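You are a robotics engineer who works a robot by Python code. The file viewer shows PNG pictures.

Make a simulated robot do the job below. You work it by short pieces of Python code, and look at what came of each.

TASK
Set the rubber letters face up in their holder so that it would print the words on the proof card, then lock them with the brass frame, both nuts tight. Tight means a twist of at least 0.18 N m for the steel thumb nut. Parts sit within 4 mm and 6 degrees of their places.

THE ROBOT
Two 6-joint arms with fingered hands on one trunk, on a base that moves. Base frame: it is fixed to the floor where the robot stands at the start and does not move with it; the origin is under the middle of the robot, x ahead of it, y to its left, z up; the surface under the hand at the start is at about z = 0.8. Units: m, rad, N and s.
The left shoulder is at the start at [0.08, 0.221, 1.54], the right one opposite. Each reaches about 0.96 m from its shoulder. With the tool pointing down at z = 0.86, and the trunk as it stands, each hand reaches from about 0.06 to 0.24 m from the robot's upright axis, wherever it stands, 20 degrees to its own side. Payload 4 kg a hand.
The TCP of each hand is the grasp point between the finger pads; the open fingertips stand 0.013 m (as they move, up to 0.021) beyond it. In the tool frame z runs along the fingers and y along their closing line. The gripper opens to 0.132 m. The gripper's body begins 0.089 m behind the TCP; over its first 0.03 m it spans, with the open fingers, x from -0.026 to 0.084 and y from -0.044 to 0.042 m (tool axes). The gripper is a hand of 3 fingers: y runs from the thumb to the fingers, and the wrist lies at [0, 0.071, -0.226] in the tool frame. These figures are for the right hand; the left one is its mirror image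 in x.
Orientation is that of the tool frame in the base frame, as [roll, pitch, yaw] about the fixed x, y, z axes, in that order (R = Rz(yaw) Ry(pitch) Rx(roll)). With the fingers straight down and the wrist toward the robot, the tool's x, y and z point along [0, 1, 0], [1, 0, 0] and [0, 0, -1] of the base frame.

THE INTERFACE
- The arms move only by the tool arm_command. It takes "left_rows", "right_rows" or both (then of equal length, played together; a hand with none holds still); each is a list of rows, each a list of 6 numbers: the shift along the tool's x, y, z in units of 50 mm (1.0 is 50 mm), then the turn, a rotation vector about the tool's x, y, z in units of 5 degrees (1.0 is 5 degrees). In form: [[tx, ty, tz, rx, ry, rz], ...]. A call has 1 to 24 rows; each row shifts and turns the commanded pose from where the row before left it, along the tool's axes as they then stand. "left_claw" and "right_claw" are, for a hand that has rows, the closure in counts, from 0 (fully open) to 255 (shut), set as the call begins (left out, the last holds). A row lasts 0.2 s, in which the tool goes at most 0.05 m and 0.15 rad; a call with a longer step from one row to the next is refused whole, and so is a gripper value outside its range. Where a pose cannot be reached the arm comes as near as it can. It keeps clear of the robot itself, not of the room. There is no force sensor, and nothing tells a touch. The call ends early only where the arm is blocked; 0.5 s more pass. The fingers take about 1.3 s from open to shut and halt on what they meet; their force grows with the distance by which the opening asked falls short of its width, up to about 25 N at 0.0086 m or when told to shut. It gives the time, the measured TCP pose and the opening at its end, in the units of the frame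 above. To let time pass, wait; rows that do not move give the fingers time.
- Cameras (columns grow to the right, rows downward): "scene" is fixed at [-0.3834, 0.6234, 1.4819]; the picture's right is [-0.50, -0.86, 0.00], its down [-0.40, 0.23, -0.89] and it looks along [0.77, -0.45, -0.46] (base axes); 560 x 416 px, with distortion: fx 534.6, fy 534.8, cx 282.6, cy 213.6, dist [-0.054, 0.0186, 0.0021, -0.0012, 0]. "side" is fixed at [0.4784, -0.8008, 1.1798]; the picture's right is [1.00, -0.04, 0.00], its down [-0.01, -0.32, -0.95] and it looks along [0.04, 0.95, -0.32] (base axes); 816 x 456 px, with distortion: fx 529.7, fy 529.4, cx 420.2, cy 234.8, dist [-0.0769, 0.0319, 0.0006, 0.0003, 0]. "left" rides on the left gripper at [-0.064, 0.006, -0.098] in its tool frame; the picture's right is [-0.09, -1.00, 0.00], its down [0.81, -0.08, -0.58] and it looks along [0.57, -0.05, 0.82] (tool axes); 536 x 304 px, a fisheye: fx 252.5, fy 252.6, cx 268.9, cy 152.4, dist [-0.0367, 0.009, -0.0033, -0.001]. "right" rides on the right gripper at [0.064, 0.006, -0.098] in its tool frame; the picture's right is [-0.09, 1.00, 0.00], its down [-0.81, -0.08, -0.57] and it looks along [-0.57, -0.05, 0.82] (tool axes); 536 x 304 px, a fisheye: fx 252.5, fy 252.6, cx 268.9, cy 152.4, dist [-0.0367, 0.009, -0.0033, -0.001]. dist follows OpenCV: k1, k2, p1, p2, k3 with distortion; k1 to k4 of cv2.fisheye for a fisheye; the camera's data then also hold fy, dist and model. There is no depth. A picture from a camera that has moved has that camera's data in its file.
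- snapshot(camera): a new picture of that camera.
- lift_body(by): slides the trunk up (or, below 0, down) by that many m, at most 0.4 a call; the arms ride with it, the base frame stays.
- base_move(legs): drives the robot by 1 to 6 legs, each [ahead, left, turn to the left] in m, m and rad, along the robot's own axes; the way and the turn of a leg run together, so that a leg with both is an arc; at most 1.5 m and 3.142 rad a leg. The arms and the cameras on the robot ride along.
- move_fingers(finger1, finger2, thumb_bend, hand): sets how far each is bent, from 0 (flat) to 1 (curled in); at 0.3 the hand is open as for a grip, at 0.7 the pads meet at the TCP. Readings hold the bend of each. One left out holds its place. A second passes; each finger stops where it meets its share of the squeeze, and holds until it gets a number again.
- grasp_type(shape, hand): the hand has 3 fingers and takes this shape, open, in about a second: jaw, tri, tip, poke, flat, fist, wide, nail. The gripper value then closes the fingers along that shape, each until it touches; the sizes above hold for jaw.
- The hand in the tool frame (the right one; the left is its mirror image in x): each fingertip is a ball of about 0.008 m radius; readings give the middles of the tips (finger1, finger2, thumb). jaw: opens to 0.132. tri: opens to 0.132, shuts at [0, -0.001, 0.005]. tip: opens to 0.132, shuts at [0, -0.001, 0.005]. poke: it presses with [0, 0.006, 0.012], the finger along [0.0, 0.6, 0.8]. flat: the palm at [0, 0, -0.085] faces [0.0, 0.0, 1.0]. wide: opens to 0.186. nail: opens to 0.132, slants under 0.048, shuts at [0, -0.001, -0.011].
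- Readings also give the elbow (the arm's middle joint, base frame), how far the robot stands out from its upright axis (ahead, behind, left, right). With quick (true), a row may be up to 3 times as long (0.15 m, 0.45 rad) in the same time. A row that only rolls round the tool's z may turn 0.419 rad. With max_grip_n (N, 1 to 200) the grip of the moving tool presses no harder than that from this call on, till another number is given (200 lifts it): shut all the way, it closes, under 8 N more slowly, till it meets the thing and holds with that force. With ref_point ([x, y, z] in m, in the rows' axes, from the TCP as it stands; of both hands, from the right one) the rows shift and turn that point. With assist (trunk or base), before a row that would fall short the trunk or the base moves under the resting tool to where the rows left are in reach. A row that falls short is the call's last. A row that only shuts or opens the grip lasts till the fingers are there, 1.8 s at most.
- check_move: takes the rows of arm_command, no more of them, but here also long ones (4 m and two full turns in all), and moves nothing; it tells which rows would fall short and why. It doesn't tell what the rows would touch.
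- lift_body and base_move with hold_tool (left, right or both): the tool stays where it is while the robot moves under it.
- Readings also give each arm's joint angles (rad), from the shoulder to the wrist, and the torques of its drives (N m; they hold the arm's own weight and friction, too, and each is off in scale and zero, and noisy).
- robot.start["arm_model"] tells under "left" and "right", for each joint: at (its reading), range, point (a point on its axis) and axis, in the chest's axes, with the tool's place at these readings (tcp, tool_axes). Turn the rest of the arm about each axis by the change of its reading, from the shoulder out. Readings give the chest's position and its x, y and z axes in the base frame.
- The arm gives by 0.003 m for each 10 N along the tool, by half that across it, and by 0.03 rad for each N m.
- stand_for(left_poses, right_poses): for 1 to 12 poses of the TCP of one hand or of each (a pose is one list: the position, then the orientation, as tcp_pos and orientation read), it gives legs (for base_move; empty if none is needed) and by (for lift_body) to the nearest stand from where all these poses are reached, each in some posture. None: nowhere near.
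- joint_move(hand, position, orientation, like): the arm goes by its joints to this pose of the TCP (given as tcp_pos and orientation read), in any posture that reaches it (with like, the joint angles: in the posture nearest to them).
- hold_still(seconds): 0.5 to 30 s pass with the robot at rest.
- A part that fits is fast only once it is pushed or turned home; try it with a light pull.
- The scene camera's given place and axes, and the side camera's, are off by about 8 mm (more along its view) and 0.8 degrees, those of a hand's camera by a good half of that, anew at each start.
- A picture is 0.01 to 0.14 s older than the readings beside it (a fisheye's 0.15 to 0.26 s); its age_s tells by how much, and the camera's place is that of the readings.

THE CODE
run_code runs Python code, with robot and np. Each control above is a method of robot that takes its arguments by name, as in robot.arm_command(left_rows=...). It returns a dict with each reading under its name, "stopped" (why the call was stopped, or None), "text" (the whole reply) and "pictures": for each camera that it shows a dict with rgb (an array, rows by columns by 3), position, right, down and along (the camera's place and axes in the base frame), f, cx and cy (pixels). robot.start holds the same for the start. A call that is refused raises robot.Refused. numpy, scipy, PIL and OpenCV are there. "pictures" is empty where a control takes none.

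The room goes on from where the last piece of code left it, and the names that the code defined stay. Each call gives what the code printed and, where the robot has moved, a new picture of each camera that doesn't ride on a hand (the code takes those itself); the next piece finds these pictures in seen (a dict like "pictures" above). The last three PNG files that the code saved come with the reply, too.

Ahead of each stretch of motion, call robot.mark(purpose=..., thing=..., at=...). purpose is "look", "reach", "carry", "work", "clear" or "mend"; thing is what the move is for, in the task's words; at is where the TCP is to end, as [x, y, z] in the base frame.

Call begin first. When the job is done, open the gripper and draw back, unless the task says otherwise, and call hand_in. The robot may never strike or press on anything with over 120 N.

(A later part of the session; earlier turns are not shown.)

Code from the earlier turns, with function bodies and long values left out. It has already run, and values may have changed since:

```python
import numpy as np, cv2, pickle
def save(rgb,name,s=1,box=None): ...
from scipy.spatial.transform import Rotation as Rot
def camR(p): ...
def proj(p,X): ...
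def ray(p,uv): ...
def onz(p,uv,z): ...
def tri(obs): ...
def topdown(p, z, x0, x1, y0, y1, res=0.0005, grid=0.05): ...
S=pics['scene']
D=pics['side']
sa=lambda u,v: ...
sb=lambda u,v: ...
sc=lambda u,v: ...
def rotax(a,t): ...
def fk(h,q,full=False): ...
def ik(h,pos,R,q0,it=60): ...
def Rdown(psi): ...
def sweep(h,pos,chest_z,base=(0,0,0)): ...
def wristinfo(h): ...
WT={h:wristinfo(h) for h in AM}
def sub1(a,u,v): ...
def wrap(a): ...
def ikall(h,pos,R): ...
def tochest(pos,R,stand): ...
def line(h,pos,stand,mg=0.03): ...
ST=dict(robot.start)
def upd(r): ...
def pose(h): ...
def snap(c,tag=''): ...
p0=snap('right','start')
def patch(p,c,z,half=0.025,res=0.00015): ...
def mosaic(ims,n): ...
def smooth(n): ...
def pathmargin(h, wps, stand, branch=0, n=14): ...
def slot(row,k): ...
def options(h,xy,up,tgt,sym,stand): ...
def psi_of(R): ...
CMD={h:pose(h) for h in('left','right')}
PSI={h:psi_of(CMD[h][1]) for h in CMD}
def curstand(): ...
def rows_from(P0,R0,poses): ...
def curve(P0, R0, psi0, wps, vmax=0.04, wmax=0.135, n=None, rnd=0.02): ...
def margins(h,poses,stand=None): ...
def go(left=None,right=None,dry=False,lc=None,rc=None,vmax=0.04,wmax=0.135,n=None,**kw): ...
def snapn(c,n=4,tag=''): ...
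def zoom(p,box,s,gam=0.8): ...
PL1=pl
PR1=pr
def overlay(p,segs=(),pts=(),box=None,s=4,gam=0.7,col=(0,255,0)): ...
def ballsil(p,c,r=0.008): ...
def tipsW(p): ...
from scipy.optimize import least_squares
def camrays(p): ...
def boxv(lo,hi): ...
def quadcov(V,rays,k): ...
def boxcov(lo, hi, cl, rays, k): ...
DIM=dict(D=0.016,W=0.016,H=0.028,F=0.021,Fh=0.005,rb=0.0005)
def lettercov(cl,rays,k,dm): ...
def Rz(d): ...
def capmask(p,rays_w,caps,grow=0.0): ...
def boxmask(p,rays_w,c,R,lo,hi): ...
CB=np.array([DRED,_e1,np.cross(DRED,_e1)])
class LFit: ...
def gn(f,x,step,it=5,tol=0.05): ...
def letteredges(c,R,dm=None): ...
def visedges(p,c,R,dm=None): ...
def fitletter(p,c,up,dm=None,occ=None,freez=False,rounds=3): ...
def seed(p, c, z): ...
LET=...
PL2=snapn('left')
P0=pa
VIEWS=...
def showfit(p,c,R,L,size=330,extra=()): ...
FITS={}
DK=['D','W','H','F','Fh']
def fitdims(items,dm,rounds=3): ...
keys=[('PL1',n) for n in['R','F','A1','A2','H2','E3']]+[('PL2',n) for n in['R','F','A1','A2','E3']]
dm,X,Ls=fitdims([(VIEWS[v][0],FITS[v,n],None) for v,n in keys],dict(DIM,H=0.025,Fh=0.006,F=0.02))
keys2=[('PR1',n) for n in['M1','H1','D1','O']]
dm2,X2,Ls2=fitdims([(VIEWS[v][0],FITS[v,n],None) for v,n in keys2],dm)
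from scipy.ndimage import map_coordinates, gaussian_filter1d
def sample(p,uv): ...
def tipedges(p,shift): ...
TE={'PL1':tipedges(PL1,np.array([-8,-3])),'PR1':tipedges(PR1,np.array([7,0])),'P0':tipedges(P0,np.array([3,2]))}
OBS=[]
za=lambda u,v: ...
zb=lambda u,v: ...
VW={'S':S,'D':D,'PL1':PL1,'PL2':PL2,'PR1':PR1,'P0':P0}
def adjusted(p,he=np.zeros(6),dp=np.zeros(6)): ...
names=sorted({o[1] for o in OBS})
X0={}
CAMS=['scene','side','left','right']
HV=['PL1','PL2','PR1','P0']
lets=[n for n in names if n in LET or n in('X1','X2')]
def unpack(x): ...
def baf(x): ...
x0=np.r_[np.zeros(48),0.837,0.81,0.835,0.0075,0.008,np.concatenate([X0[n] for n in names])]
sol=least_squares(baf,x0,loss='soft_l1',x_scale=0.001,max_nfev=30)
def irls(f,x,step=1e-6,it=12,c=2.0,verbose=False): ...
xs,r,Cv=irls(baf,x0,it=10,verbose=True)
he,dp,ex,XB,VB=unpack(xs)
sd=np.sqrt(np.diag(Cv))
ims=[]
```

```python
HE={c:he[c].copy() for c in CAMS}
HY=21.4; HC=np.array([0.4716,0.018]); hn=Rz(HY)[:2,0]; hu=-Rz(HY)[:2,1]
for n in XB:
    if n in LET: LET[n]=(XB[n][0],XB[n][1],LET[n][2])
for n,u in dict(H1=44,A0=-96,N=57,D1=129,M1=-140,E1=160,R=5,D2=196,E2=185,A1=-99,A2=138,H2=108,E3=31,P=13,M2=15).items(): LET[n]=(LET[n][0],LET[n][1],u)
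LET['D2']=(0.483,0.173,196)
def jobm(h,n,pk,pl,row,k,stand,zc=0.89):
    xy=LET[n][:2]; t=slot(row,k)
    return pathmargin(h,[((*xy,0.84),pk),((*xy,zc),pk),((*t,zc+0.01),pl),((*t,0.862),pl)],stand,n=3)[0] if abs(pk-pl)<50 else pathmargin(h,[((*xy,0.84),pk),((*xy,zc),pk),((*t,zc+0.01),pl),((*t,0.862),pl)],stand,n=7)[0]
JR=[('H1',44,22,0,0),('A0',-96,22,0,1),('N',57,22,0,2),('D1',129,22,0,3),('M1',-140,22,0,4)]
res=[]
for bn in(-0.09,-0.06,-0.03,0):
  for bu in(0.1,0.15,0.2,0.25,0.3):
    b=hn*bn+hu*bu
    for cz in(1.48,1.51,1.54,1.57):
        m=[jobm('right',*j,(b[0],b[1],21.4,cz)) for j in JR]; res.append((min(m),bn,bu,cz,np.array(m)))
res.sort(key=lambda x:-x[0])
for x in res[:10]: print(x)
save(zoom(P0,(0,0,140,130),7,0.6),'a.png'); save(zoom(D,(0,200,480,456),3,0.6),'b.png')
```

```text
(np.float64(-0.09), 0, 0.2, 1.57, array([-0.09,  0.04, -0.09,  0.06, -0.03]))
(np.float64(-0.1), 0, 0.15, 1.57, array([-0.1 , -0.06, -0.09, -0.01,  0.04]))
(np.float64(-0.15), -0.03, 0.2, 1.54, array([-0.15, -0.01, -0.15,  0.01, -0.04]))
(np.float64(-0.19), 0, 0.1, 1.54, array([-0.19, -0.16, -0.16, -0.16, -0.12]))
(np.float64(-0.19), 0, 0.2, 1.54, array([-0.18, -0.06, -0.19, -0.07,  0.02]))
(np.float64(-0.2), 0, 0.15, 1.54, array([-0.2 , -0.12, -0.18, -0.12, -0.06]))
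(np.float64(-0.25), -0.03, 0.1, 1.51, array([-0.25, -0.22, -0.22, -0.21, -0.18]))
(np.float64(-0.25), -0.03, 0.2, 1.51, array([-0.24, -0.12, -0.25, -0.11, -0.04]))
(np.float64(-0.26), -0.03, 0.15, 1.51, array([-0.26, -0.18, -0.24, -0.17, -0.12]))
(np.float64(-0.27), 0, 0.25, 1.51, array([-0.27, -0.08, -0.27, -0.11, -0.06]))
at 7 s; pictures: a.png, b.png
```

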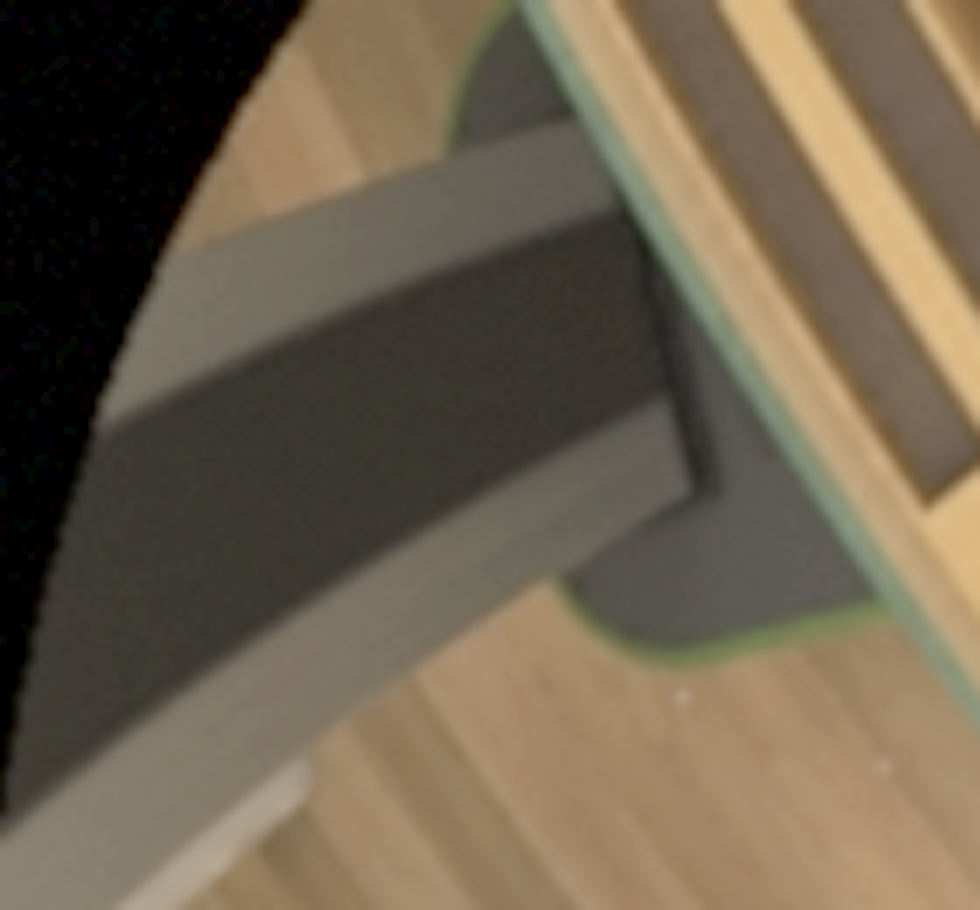

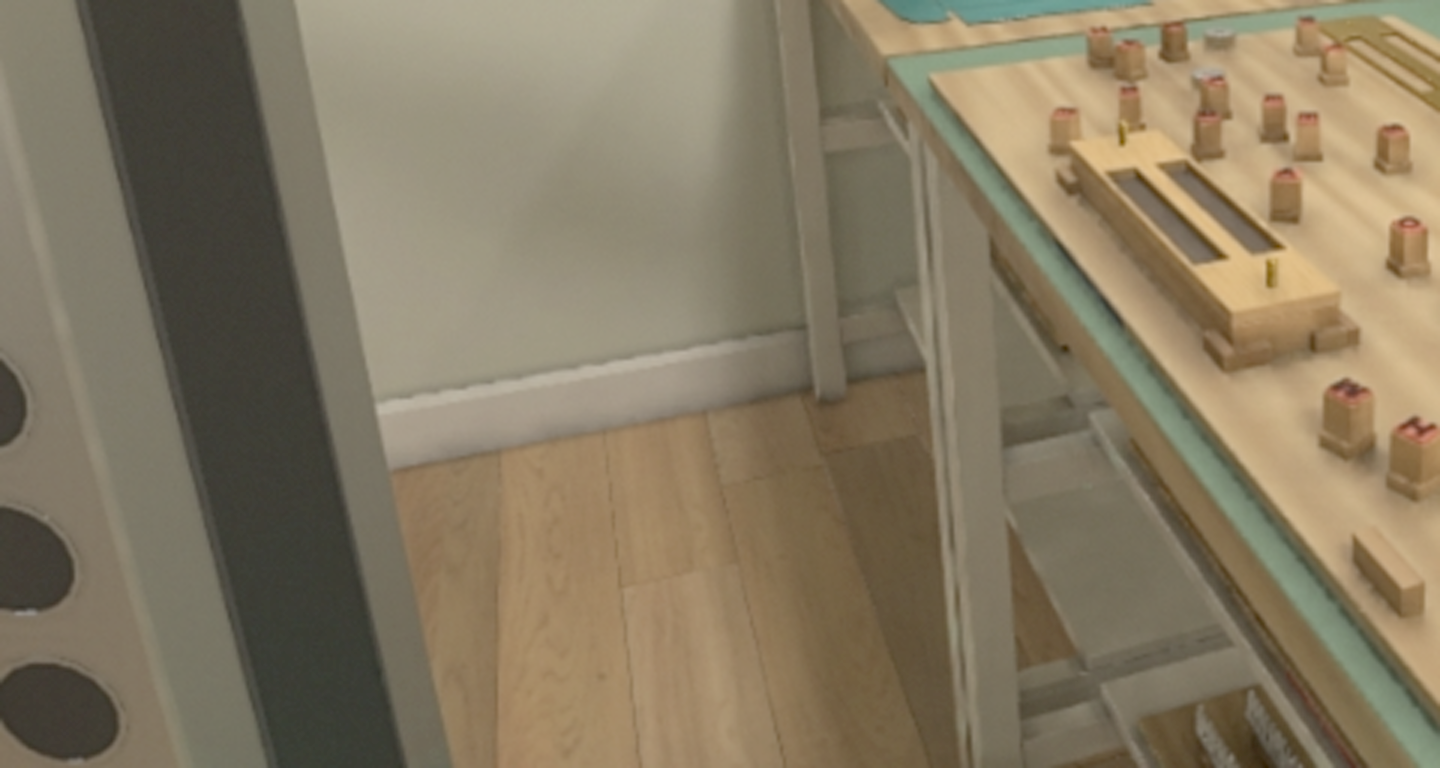

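```python
TAU=5.0
def Rtool(psi,tau=None):
    tau=TAU if tau is None else tau
    return Rdown(psi)@rotax([1,0,0],np.radians(-tau))
print(Rtool(0)@WT['left'])
def czrange(h,xy,psi,z0,z1,base,mg=0.04,tau=None):
    ok=[]; gap=None
    for cz in np.arange(1.34,1.586,0.01):
        good=True
        for z in(z0,z1):
            sol=[x for x in ikall(h,*tochest((*xy,z),Rtool(psi,tau),base+(cz,))) if x[0][5]<0]
            if not sol: good=False;break
            x=max(sol,key=lambda x:x[0][3])
            if x[1]<mg or x[0][3]<0.45: good=False;break
            q=x[0]
        if good: ok.append(cz); gap=q[6]
    return '%.2f-%.2f(%+.1f)'%(ok[0],ok[-1],gap) if ok else '      -        '
for base in[(0,0,0),(0.0,0.0,21.4),(0.036,-0.093,21.4),(0.073,-0.186,21.4),(0.09,-0.13,21.4)]:
    print('right',base)
    print('   place 22:',*[czrange('right',slot(0,k),21.4,0.865,0.895,base) for k in(0,4)],' 202:',*[czrange('right',slot(0,k),201.4,0.865,0.895,base) for k in(0,4)])
    for n in['H1','A0','N','D1','M1']: print('   ',n,LET[n][2],czrange('right',LET[n][:2],LET[n][2],0.84,0.87,base),LET[n][2]+180,czrange('right',LET[n][:2],LET[n][2]+180,0.84,0.87,base))
for base in[(0,0,0),(0.0,0.06,0),(-0.02,0.12,0),(0.0,0.1,10)]:
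    print('left',base)
    print('   place 22:',*[czrange('left',slot(r_,k),21.4,0.865,0.895,base) for r_,k in((1,0),(1,7),(0,7))],' 202:',*[czrange('left',slot(r_,k),201.4,0.865,0.895,base) for r_,k in((1,0),(1,7),(0,7))])
    for n in['E1','R','D2','E2','A1','A2','H2','E3','P','M2']: print('   ',n,LET[n][2],czrange('left',LET[n][:2],LET[n][2],0.84,0.87,base),LET[n][2]+180,czrange('left',LET[n][:2],LET[n][2]+180,0.84,0.87,base))
```

```text
[0.05076263 0.00000603 0.23089481]
right (0, 0, 0)
   place 22: 1.56-1.58(+0.0) 1.55-1.57(+0.2)  202:       -         1.35-1.58(-2.9)
    H1 44 1.49-1.55(-0.7) 224 1.34-1.58(+2.0)
    A0 -96 1.34-1.37(+1.6) 84 1.34-1.34(-1.4)
    N 57 1.40-1.51(-1.0) 237 1.34-1.56(+1.6)
    D1 129 1.34-1.54(-1.7) 309 1.39-1.48(+1.1)
    M1 -140 1.34-1.58(+2.2) 40 1.52-1.57(-0.5)
right (0.0, 0.0, 21.4)
   place 22:       -               -          202:       -         1.34-1.58(-2.8)
    H1 44 1.51-1.58(-0.8) 224 1.34-1.58(+2.0)
    A0 -96 1.34-1.49(+1.4) 84 1.34-1.48(-1.4)
    N 57 1.41-1.58(-1.1) 237 1.34-1.58(+1.5)
    D1 129 1.34-1.58(-1.7) 309 1.45-1.58(+0.9)
    M1 -140 1.34-1.58(+2.1) 40 1.54-1.58(-0.7)
right (0.036, -0.093, 21.4)
   place 22:       -         1.58-1.58(+0.4)  202: 1.34-1.58(-2.7) 1.34-1.58(-2.5)
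    H1 44 1.55-1.58(-0.6) 224 1.34-1.58(+2.2)
    A0 -96 1.34-1.54(+1.5) 84 1.36-1.52(-1.2)
    N 57 1.47-1.58(-1.0) 237 1.34-1.58(+1.7)
    D1 129 1.34-1.58(-1.5) 309 1.41-1.58(+1.1)
    M1 -140 1.34-1.58(+2.4) 40 1.57-1.58(-0.4)
right (0.073, -0.186, 21.4)
   place 22: 1.57-1.58(+0.5) 1.54-1.58(+0.6)  202: 1.34-1.58(-2.4) 1.34-1.58(-2.3)
    H1 44 1.57-1.58(-0.3) 224 1.34-1.58(+2.6)
    A0 -96 1.34-1.57(+1.6) 84 1.41-1.53(-1.0)
    N 57 1.52-1.58(-0.8) 237 1.34-1.58(+2.0)
    D1 129 1.34-1.58(-1.3) 309 1.36-1.58(+1.3)
    M1 -140 1.34-1.58(+2.8) 40 1.58-1.58(-0.2)
right (0.09, -0.13, 21.4)
   place 22:       -         1.57-1.58(+0.5)  202: 1.34-1.58(-2.5) 1.34-1.58(-2.3)
    H1 44 1.57-1.58(-0.5) 224 1.34-1.58(+2.4)
    A0 -96 1.34-1.58(+1.5) 84 1.41-1.57(-1.1)
    N 57 1.50-1.58(-0.9) 237 1.34-1.58(+1.8)
    D1 129 1.34-1.58(-1.4) 309 1.39-1.58(+1.2)
    M1 -140 1.34-1.58(+2.6) 40 1.58-1.58(-0.3)
left (0, 0, 0)
   place 22: 1.50-1.58(+0.8) 1.56-1.58(+0.7) 1.56-1.58(+0.7)  202: 1.34-1.58(-1.9) 1.34-1.58(-2.1) 1.34-1.58(-2.2)
    E1 160 1.34-1.58(+2.7) 340       -        
    R 5 1.58-1.58(+0.1) 185       -        
    D2 196 1.34-1.58(-2.5) 376 1.56-1.58(+0.4)
    E2 185 1.55-1.58(-2.9) 365 1.55-1.57(+0.1)
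    A1 -99 1.39-1.58(-1.2) 81 1.34-1.58(+1.4)
    A2 138 1.34-1.58(+1.8) 318 1.49-1.58(-0.9)
    H2 108 1.42-1.58(+1.2) 288 1.36-1.58(-1.4)
    E3 31 1.56-1.58(+0.1) 211 1.53-1.58(-2.9)
    P 13 1.51-1.51(+0.0) 193       -        
    M2 15 1.50-1.50(-0.1) 195       -        
left (0.0, 0.06, 0)
   place 22: 1.46-1.56(+0.9) 1.53-1.58(+0.8) 1.53-1.58(+0.8)  202: 1.34-1.58(-1.8) 1.34-1.58(-2.0) 1.34-1.58(-2.0)
    E1 160       -         340       -        
    R 5 1.58-1.58(+0.2) 185 1.34-1.58(-2.8)
    D2 196 1.34-1.58(-2.3) 376 1.54-1.58(+0.5)
    E2 185 1.34-1.58(-2.7) 365 1.54-1.57(+0.2)
    A1 -99 1.40-1.56(-1.1) 81 1.34-1.58(+1.5)
    A2 138 1.34-1.58(+1.9) 318 1.52-1.58(-0.8)
    H2 108 1.38-1.58(+1.4) 288 1.40-1.58(-1.3)
    E3 31 1.57-1.58(+0.2) 211 1.34-1.58(-2.7)
    P 13 1.51-1.52(+0.1) 193 1.48-1.58(-2.9)
    M2 15 1.52-1.52(+0.0) 195       -        
left (-0.02, 0.12, 0)
   place 22: 1.41-1.49(+1.0) 1.50-1.58(+0.9) 1.50-1.58(+0.8)  202: 1.34-1.55(-1.7) 1.34-1.58(-1.9) 1.34-1.58(-1.9)
    E1 160       -         340 1.58-1.58(+0.1)
    R 5 1.56-1.58(+0.3) 185 1.34-1.58(-2.6)
    D2 196 1.34-1.58(-2.2) 376 1.52-1.58(+0.6)
    E2 185 1.34-1.58(-2.6) 365 1.52-1.54(+0.3)
    A1 -99 1.39-1.51(-1.1) 81 1.34-1.55(+1.6)
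    A2 138 1.34-1.58(+2.1) 318 1.54-1.58(-0.7)
    H2 108 1.34-1.58(+1.5) 288 1.44-1.58(-1.2)
    E3 31 1.56-1.58(+0.4) 211 1.34-1.58(-2.5)
    P 13 1.50-1.50(+0.2) 193 1.34-1.58(-2.7)
    M2 15 1.51-1.51(+0.1) 195 1.43-1.58(-2.9)
left (0.0, 0.1, 10)
   place 22: 1.41-1.48(+1.0) 1.50-1.58(+0.8) 1.50-1.57(+0.8)  202: 1.34-1.54(-1.8) 1.34-1.58(-1.9) 1.34-1.58(-2.0)
    E1 160       -         340 1.58-1.58(+0.0)
    R 5 1.56-1.58(+0.3) 185 1.34-1.58(-2.6)
    D2 196 1.34-1.58(-2.2) 376 1.51-1.56(+0.5)
    E2 185 1.34-1.58(-2.6) 365 1.51-1.52(+0.3)
    A1 -99 1.37-1.49(-1.1) 81 1.34-1.53(+1.6)
    A2 138 1.34-1.58(+2.1) 318 1.53-1.58(-0.7)
    H2 108 1.34-1.58(+1.5) 288 1.43-1.58(-1.2)
    E3 31 1.55-1.58(+0.4) 211 1.34-1.58(-2.5)
    P 13       -         193 1.34-1.58(-2.7)
    M2 15       -         195 1.48-1.58(-2.9)
at 7 s; pictures: none, as the robot has not moved
```

```python
def pm(h,xy,psi,zs,stand,tau=None):
    m=9
    for z in zs:
        sol=[x for x in ikall(h,*tochest((*xy,z),Rtool(psi,tau),stand)) if x[0][5]<0]
        if not sol: return -9
        x=max(sol,key=lambda x:x[0][3]); m=min(m,x[1],(x[0][3]-0.35)/2)
    return m
res=[]
for bn in(-0.02,-0.01,0,0.01,0.02):
  for bu in(0.16,0.18,0.2,0.22,0.24,0.26):
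    b=hn*bn+hu*bu
    for cz in(1.56,1.57,1.58):
        st=(b[0],b[1],21.4,cz)
        m=[pm('right',LET[n][:2],LET[n][2],(0.838,0.87),st) for n in['H1','A0','N','D1','M1']]+[pm('right',slot(0,k),21.4,(0.862,0.895),st) for k in(0,4)]
        res.append((round(min(m),3),bn,bu,cz,b.round(3),np.round(m,2)))
res.sort(key=lambda x:-x[0])
for x in res[:10]: print(x)
```

```text
(np.float64(0.074), 0.01, 0.2, 1.58, array([ 0.082, -0.183]), array([0.07, 0.08, 0.22, 0.18, 0.16, 0.09, 0.15]))
(np.float64(0.068), 0.02, 0.2, 1.58, array([ 0.092, -0.179]), array([0.07, 0.13, 0.21, 0.22, 0.16, 0.08, 0.18]))
(np.float64(0.067), 0.01, 0.22, 1.58, array([ 0.09 , -0.201]), array([0.07, 0.09, 0.2 , 0.15, 0.07, 0.12, 0.09]))
(np.float64(0.063), 0.02, 0.18, 1.58, array([ 0.084, -0.16 ]), array([0.08, 0.11, 0.23, 0.24, 0.25, 0.06, 0.14]))
(np.float64(0.06), 0.02, 0.22, 1.58, array([ 0.099, -0.198]), array([0.06, 0.15, 0.19, 0.19, 0.06, 0.11, 0.13]))
(np.float64(0.05), 0, 0.2, 1.57, array([ 0.073, -0.186]), array([0.05, 0.08, 0.19, 0.19, 0.16, 0.07, 0.15]))
(np.float64(0.049), 0, 0.18, 1.57, array([ 0.066, -0.168]), array([0.06, 0.05, 0.21, 0.21, 0.25, 0.05, 0.13]))
(np.float64(0.048), 0.01, 0.18, 1.58, array([ 0.075, -0.164]), array([0.08, 0.05, 0.24, 0.21, 0.25, 0.07, 0.16]))
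(np.float64(0.044), 0.02, 0.16, 1.58, array([ 0.077, -0.142]), array([0.09, 0.08, 0.26, 0.26, 0.34, 0.04, 0.12]))
(np.float64(0.043), 0, 0.22, 1.57, array([ 0.08 , -0.205]), array([0.04, 0.1 , 0.17, 0.16, 0.07, 0.1 , 0.09]))
at 7 s; pictures: none, as the robot has not moved
```

```python
def resync():
    for h in CMD:
        P,R=pose(h); CMD[h]=(P,R); PSI[h]+=(psi_of(R)-PSI[h]+180)%360-180
def leg_to(x,y,th):
    x0,y0,t0=ST['robot x, y, heading']; dt=np.radians(th)-t0
    d=rotax([0,0,1],-t0-dt/2)[:2,:2]@np.array([x-x0,y-y0])/np.sinc(dt/2/np.pi)
    return [float(d[0]),float(d[1]),float(dt)]
robot.mark(purpose='reach',thing='rubber letters H, A, N, D, M right of the holder',at=[0.565,-0.224,0.87])
r=upd(robot.lift_body(by=0.038)); print(r['stopped'],ST['chest position'])
lg=leg_to(0.078,-0.178,21.4); print(lg)
r=upd(robot.base_move(legs=[lg])); print(r['text']); resync()
```

```text
None [0.0037, 0.0005, 1.5772]
[0.04202364800652659, -0.1914447721466054, 0.3745004599267865]
time_s: 9.7
left_tcp_pos: [0.4303, 0.1816, 0.9543]
left_orientation: [-3.14, -0.005, 0.76]
left_grip_width: 0.0358
left_shape: jaw
left_bend: [0.59, 0.59, 0.59]
left_fingertips: [[-0.0114, 0.0261, 0.0048], [0.0123, 0.0254, 0.0051], [0.0, -0.0267, 0.0039]]
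left_joint angles: [-0.192, 0.079, 0.0, 1.529, -0.623, -1.955, -1.127]
left_joint torques: [1.31, 11.17, 0.18, 8.1, -0.7, -0.5, -0.49]
left_elbow: [0.1371, 0.0659, 1.2051]
right_tcp_pos: [0.6669, -0.1564, 0.9766]
right_orientation: [3.138, 0.004, -3.121]
right_grip_width: 0.0403
right_shape: tip
right_bend: [0.58, 0.58, 0.58]
right_fingertips: [[0.0118, 0.0277, 0.0062], [-0.0121, 0.0275, 0.0058], [-0.0002, -0.0304, 0.0041]]
right_joint angles: [-0.188, 0.353, 0.0, 1.232, -0.625, -1.913, -1.143]
right_joint torques: [-1.18, 13.08, -2.03, 6.96, -0.61, -0.64, -0.13]
right_elbow: [0.3686, -0.267, 1.2377]
trunk travel left (down, up): [-0.829, 0.011]
robot x, y, heading: [0.0772, -0.1825, 0.371]
stands out: [0.634, 0.29, 0.303, 0.307]
chest position: [0.0817, -0.1797, 1.577]
chest axes: [[0.9313, 0.3643, -0.003], [-0.3643, 0.9313, 0.0011], [0.0032, 0.0001, 1.0]]
at 10 s; pictures: scene, side
```

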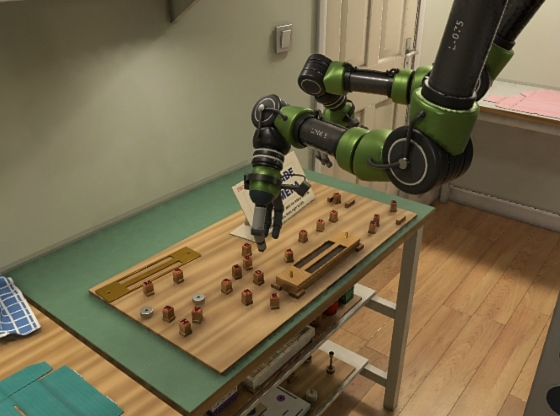

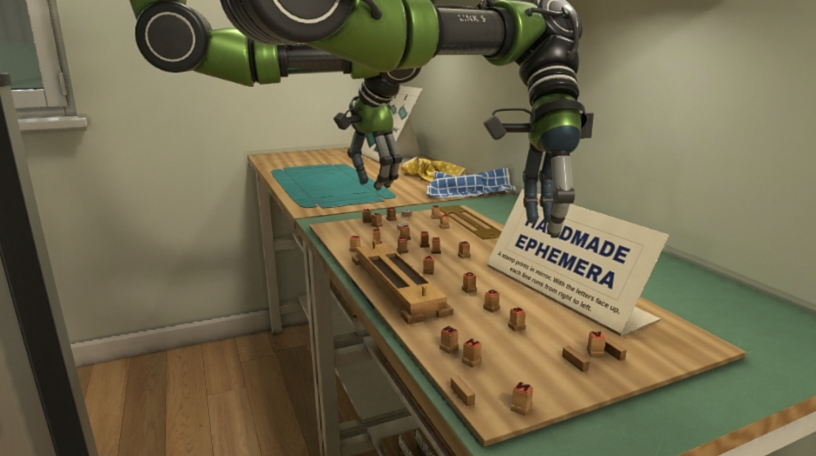

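```python
def csnap(c,n=3,tag=''):
    p=snapn(c,n,tag); q=adjusted(p,HE[c]); q['raw']=p; return q
QL3=csnap('left'); QR3=csnap('right')
def Wp(pos,psi,tau=None): return (np.array(pos,float),psi,np.array([-np.radians(TAU if tau is None else tau),0,0]))
wl=[Wp((0.352,0.289,0.93),-21)]
wr=[Wp((0.60,-0.205,0.90),62),Wp((0.565,-0.224,0.866),44)]
t=go(left=wl,right=wr,dry=True); print(t)
if 'fall short' not in t:
    robot.mark(purpose='reach',thing='rubber letter H',at=[0.565,-0.224,0.866])
    r=go(left=wl,right=wr,lc=196,rc=196)
    print(ST['right_fingertips'])
    Q=csnap('right','3' and 3,'preH1'); save(zoom(Q,(0,0,536,304),2.7),'a.png')
save(zoom(QL3,(0,0,536,304),2.7),'b.png')
save(topdown(QL3,0.839,0.40,0.68,0.0,0.4,0.0003),'c.png')
```

```text
left rows 8 least margin 0.061 joint 5 row 0 jump 0.06 end [ 0.22  0.03  0.    1.52 -0.52 -1.89 -1.04]
right rows 8 least margin 0.062 joint 5 row 2 jump 0.12 end [-0.06  0.11  0.    1.23 -0.2  -1.93 -0.35]
every row is in reach
left fingertips at the last pose, as now bent (base frame): [[0.371, 0.269, 0.927], [0.379, 0.291, 0.927], [0.325, 0.299, 0.923]]
right fingertips at the last pose, as now bent (base frame): [[0.576, -0.194, 0.863], [0.593, -0.211, 0.863], [0.543, -0.243, 0.86]]
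left t 11.9 at [0.3499 0.2894 0.9298] err mm [-2.1  0.4 -0.2] deg [-0.18 -0.14 -0.24] w 0.0305 cz 1.5773
right t 11.9 at [ 0.5621 -0.2232  0.8667] err mm [-2.9  0.8  0.7] deg [-0.15 -0.09  0.24] w 0.0296 cz 1.5773
[[0.0119, 0.0232, 0.0055], [-0.012, 0.0235, 0.0051], [-0.0005, -0.0233, 0.0035]]
at 12 s; pictures: scene, side, a.png, b.png, c.png
```

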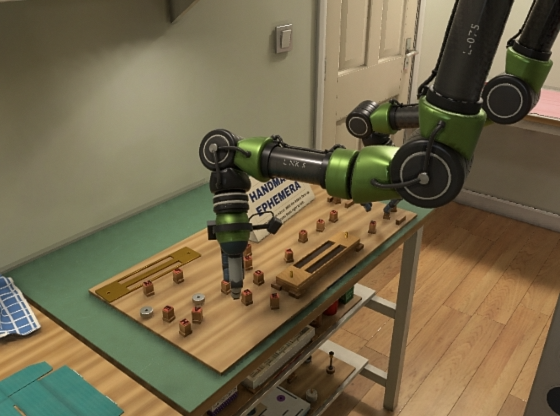

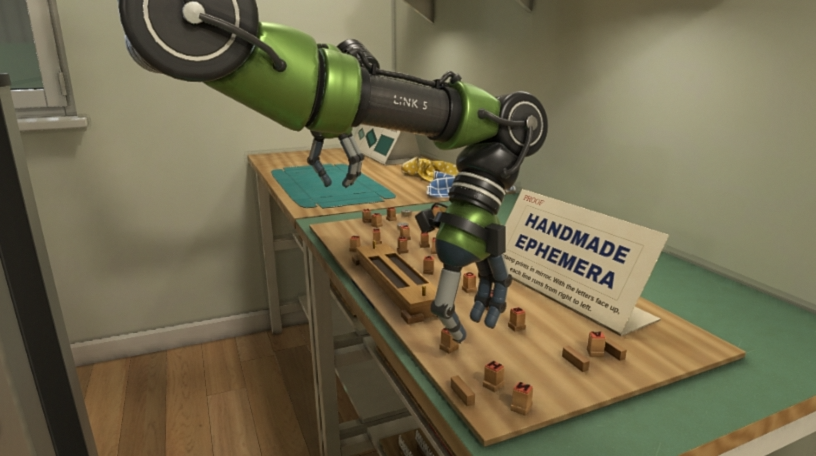

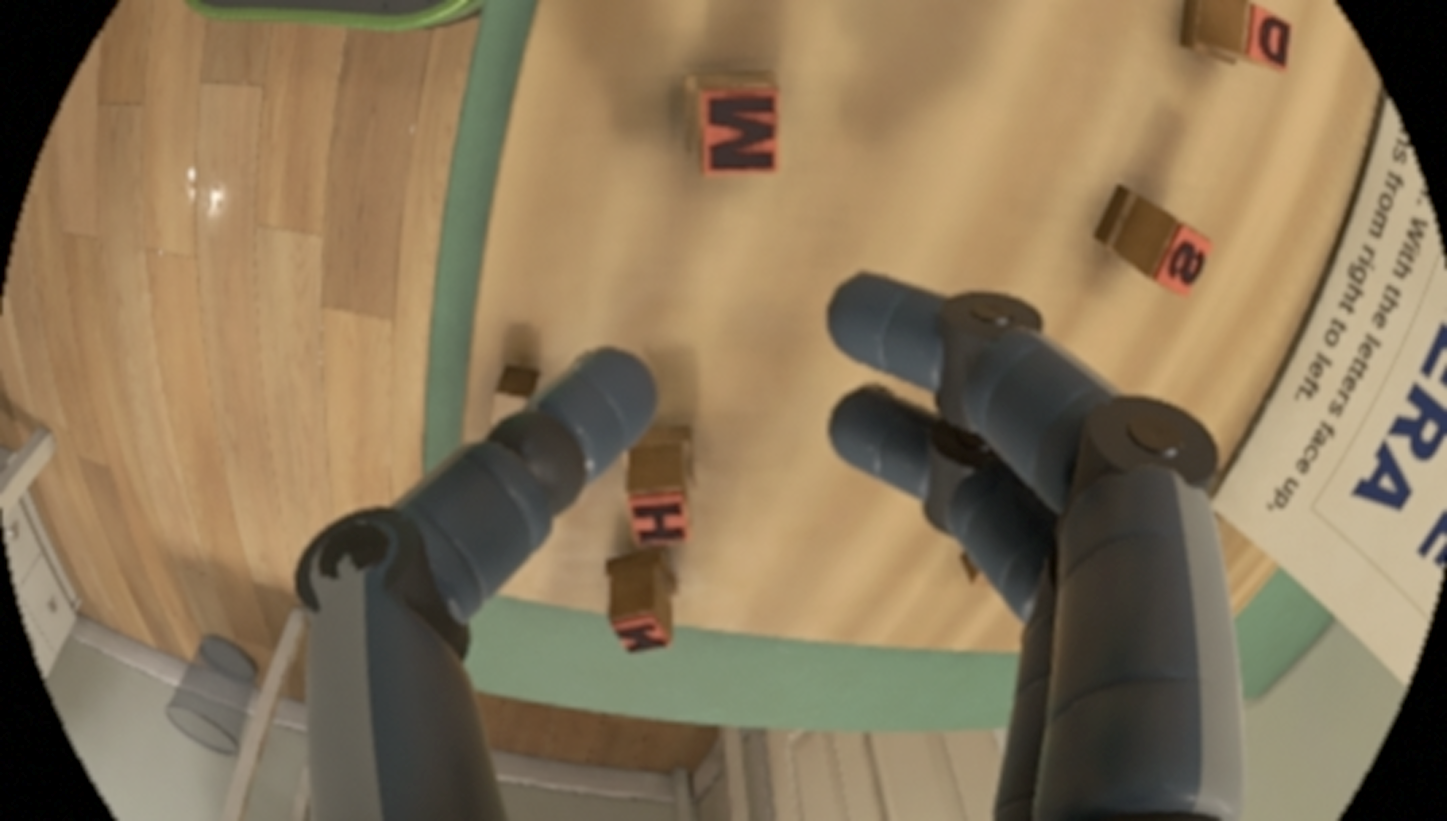

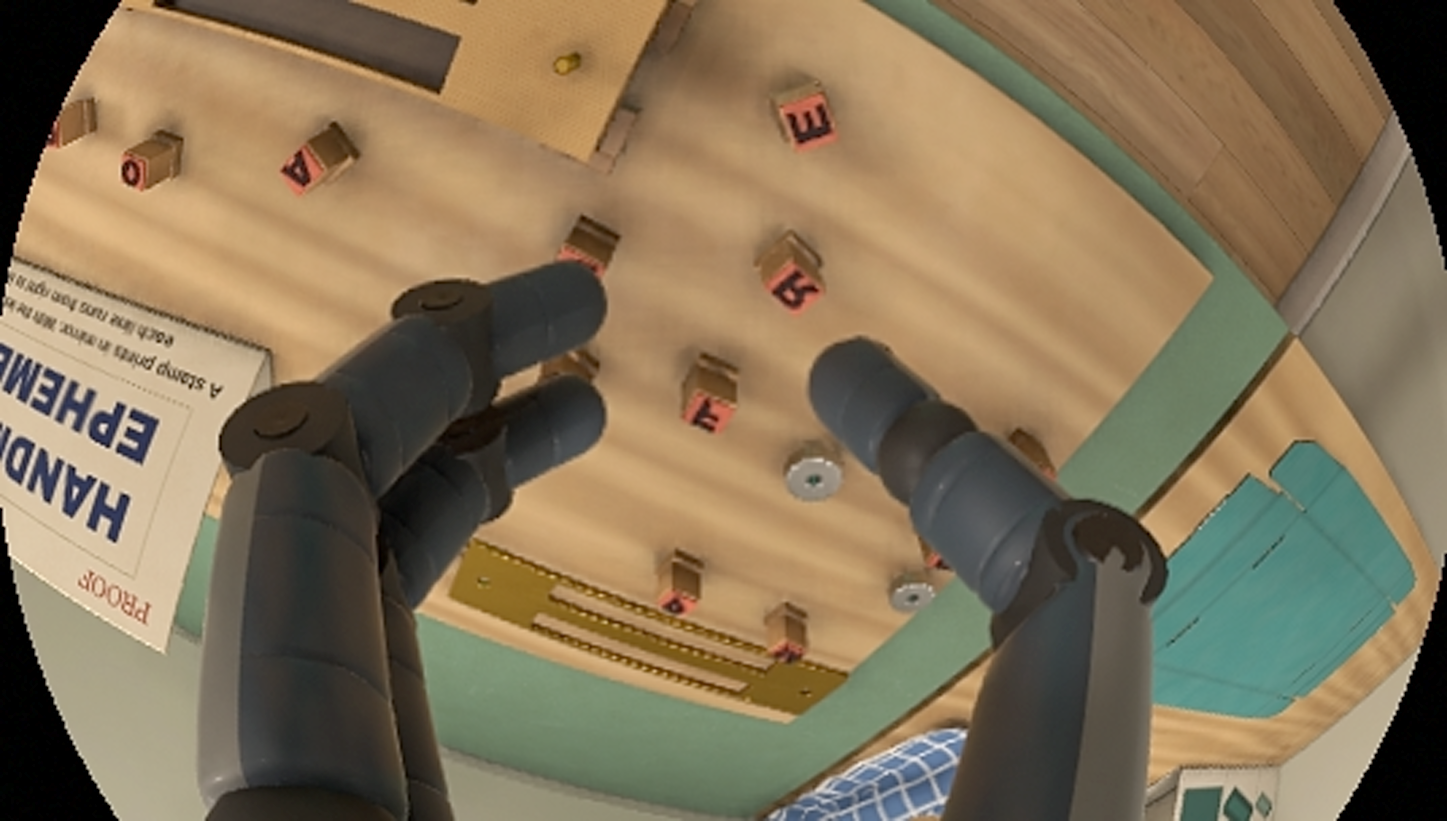

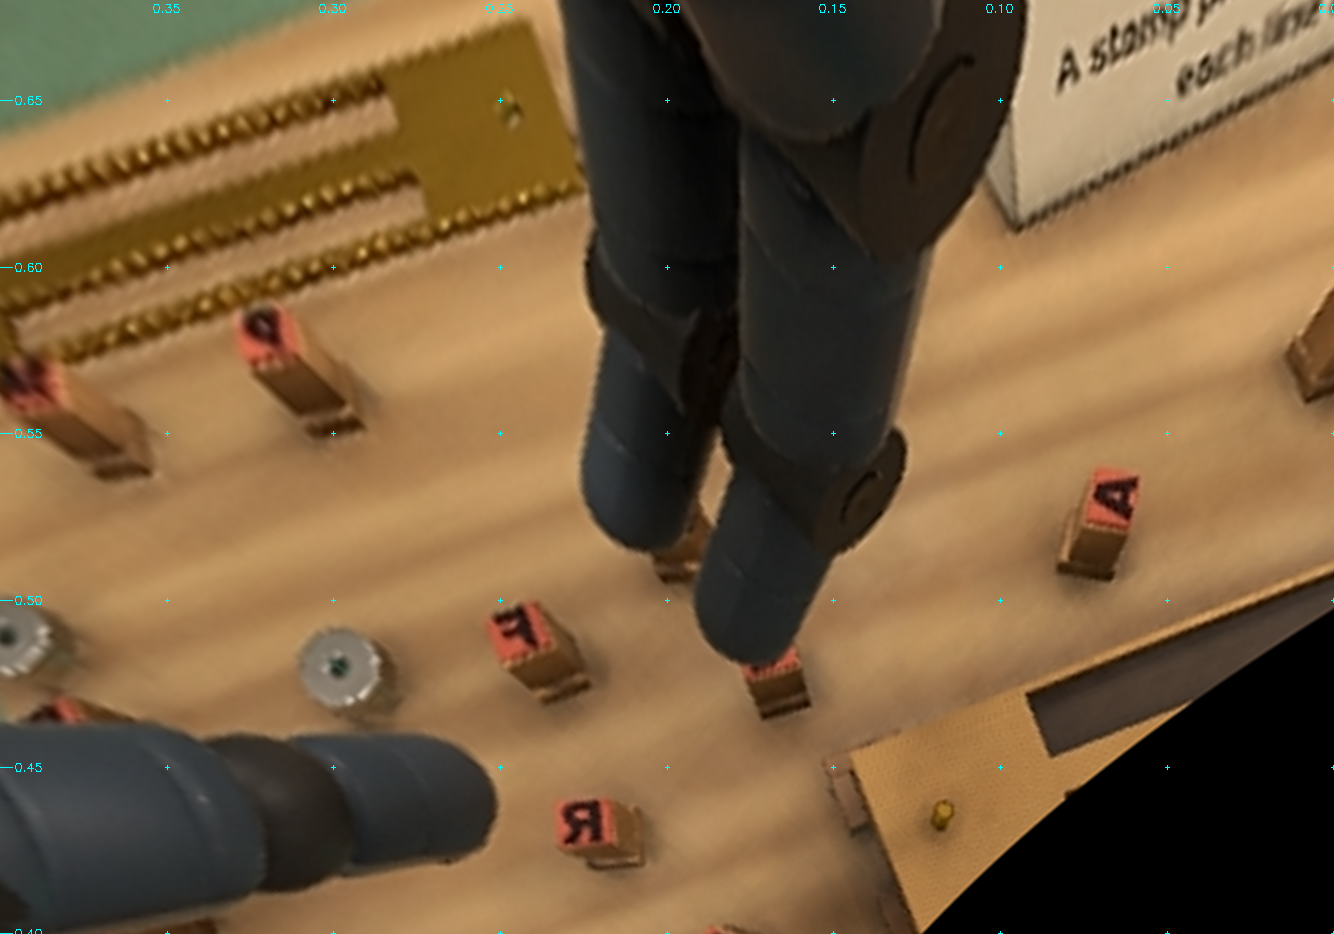

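```python
def fingercaps(p):
    caps=[]
    for i,c in enumerate(tipsW(p)):
        sg=1 if i<2 else -1; ang=np.radians(50 if i<2 else 42)
        b=c+p['R']@np.array([0,sg*np.sin(ang),-np.cos(ang)])*0.05
        caps.append((c,b,0.0078 if i<2 else 0.009))
    return caps
def focc(p,rw): return capmask(p,rw,fingercaps(p),0.008)
ZT=0.8385
sd=adjusted(snapn('side',3),HE['side']); sc_=adjusted(snapn('scene',3),HE['scene'])
c=onz(Q,zb(660,520),ZT); print(c, onz(sd,(494,367),ZT))
ims=[]
for n,c,u in[('H1',c,44),('M1',LET['M1'],-140),('S',LET['S'],20),('N',onz(Q,zb(642,634),ZT),57)]:
    x,e,L=fitletter(Q,seed(Q,c,ZT),u,occ=focc); print(n,x.round(4),round(e,2),np.round(LET[n],4)); ims.append(showfit(Q,x[:3],Rz(x[3]),L))
    FITS['Q',n]=x
save(mosaic(ims,4),'a.png')
save(np.vstack([zoom(D,(330,190,680,456),3),zoom(sd,(330,190,680,456),3)]),'b.png')
save(overlay(Q,[ballsil(Q,c,ex[3+(i==2)]) for i,c in enumerate(tipsW(Q))]+[[a,b] for a,b,r in fingercaps(Q)],[],(120,80,480,260),4,0.5),'c.png')
```

```text
[ 0.58268832 -0.27648752  0.8385    ] [ 0.58336273 -0.27720735  0.8385    ]
H1 [ 0.5816 -0.2754  0.8385 39.4691] 2.58 [ 0.5649 -0.2241 44.    ]
M1 [   0.538    -0.1905    0.8385 -140.0111] 2.41 [   0.5395   -0.1907 -140.    ]
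S [ 0.6399 -0.1383  0.8385 21.7732] 2.8 [ 0.6403 -0.1384 25.    ]
N [ 0.6054 -0.319   0.8385 54.1019] 2.79 [ 0.6069 -0.3192 57.    ]
at 12 s; pictures: a.png, b.png, c.png
```

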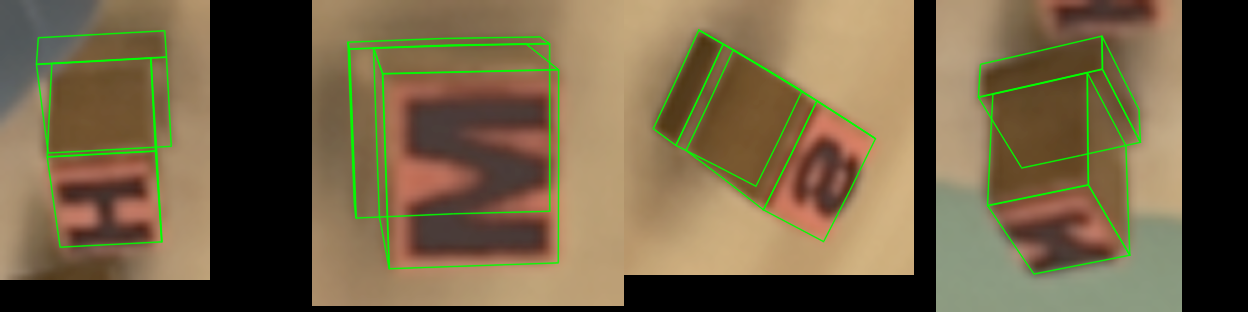

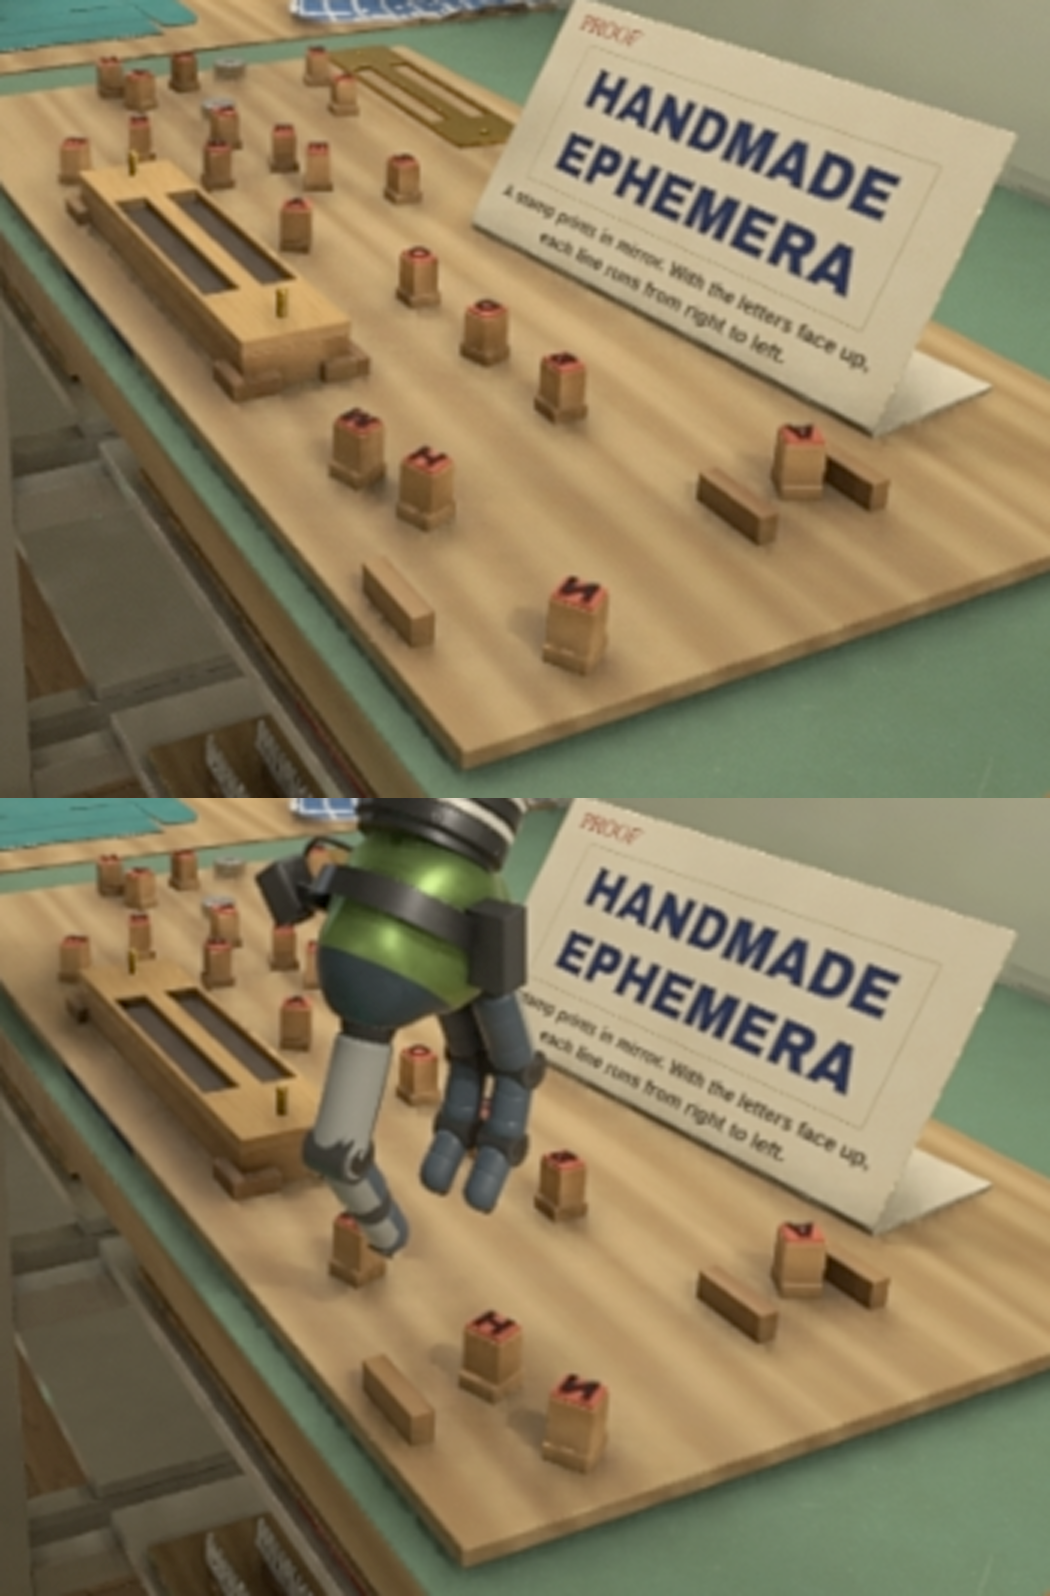

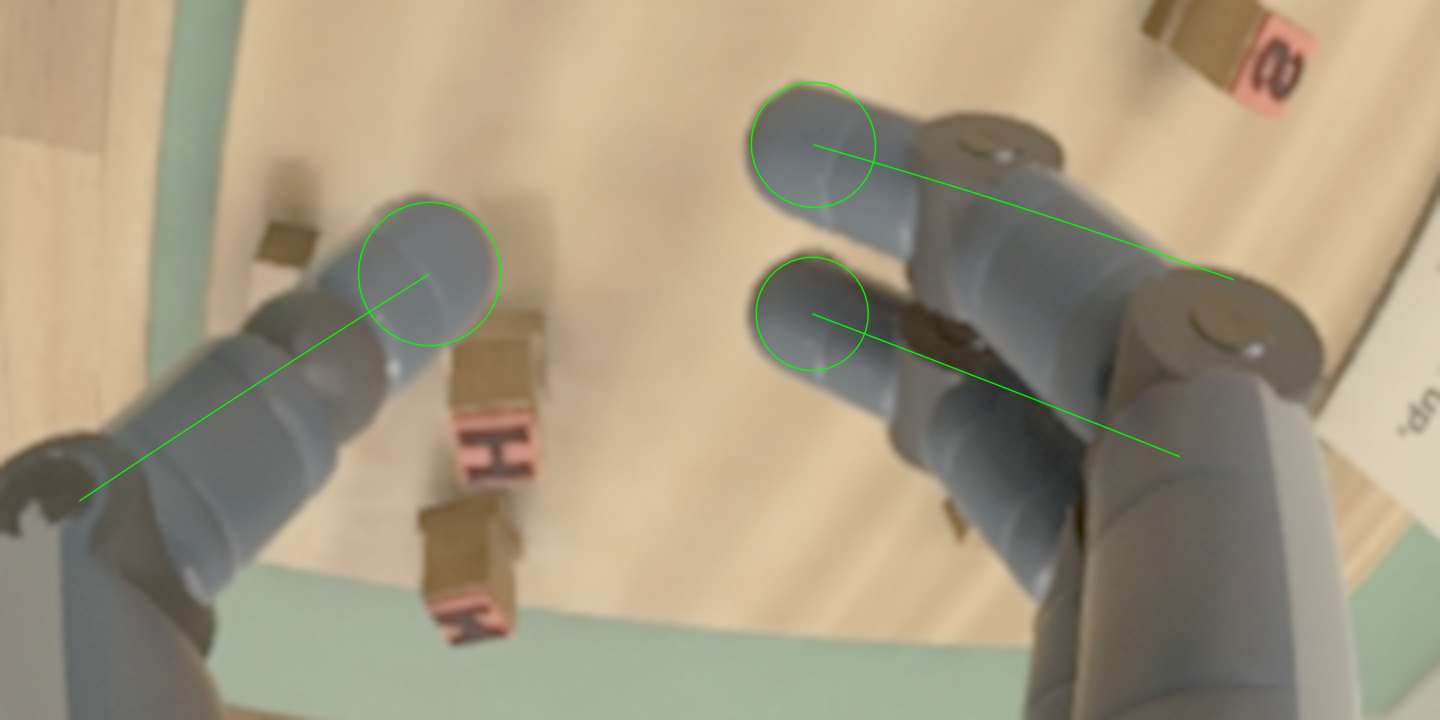

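```python
zs=lambda u,v:(330+(u+.5)/3-.5,190+(v+.5)/3-.5)
b0=onz(sd,zs(411,646),0.8103); b1=onz(sd,zs(433,641),0.8103); print('bar end',b0,b1, [ (z,proj(sd,np.r_[b1[:2],z]).round(1)) for z in(0.82,0.822,0.824)],zs(433,617))
print('bar n',b0[:2]@hn,b1[:2]@hn,'u',b1[:2]@hu,'thumb n,u',np.array([0.565,-0.291])@hn,np.array([0.565,-0.291])@hu)
LET['H1']=(0.5825,-0.276,42)
robot.mark(purpose='reach',thing='rubber letter H (at its new place)',at=[0.5825,-0.276,0.862])
r=go(right=[Wp((0.5825+0.002,-0.276-0.001,0.861),42)],vmax=0.025)
Q=csnap('right',3,'preH1b'); x,e,L=fitletter(Q,seed(Q,LET['H1'],ZT),42,occ=focc); print(x,e,Q['R'].T@(x[:3]-Q['tcp']),psi_of(Q['R']))
x2,e,L2=fitletter(Q,x[:3],x[3],occ=focc,freez=True); print(x2,e)
save(zoom(Q,(0,0,536,304),2.7),'a.png'); save(showfit(Q,x[:3],Rz(x[3]),L,700),'b.png')
```

```text
bar end [ 0.54890577 -0.30797725  0.8103    ] [ 0.5574414  -0.30539485  0.8103    ] [(0.82, array([474.3, 396.1])), (0.822, array([474.4, 394.5])), (0.824, array([474.5, 393. ]))] (474.0, 395.33333333333337)
bar n 0.3986881641154429 0.40757756678601853 u 0.4877370799433783 thumb n,u 0.41986739172008114 0.4770926255667508
right t 13.2 at [ 0.5827 -0.2758  0.8611] err mm [-1.8  1.2  0.1] deg [0.06 0.11 0.07] w 0.0296 cz 1.5773
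[ 0.58542875 -0.27835111  0.8385     41.70542919] 2.5583985437736327 [-0.0037673  -0.0016386   0.02253523] 42.05682412129385
[ 0.58531012 -0.27824118  0.83882668 41.76335501] 2.559367290977206
at 13 s; pictures: scene, side, a.png, b.png
```

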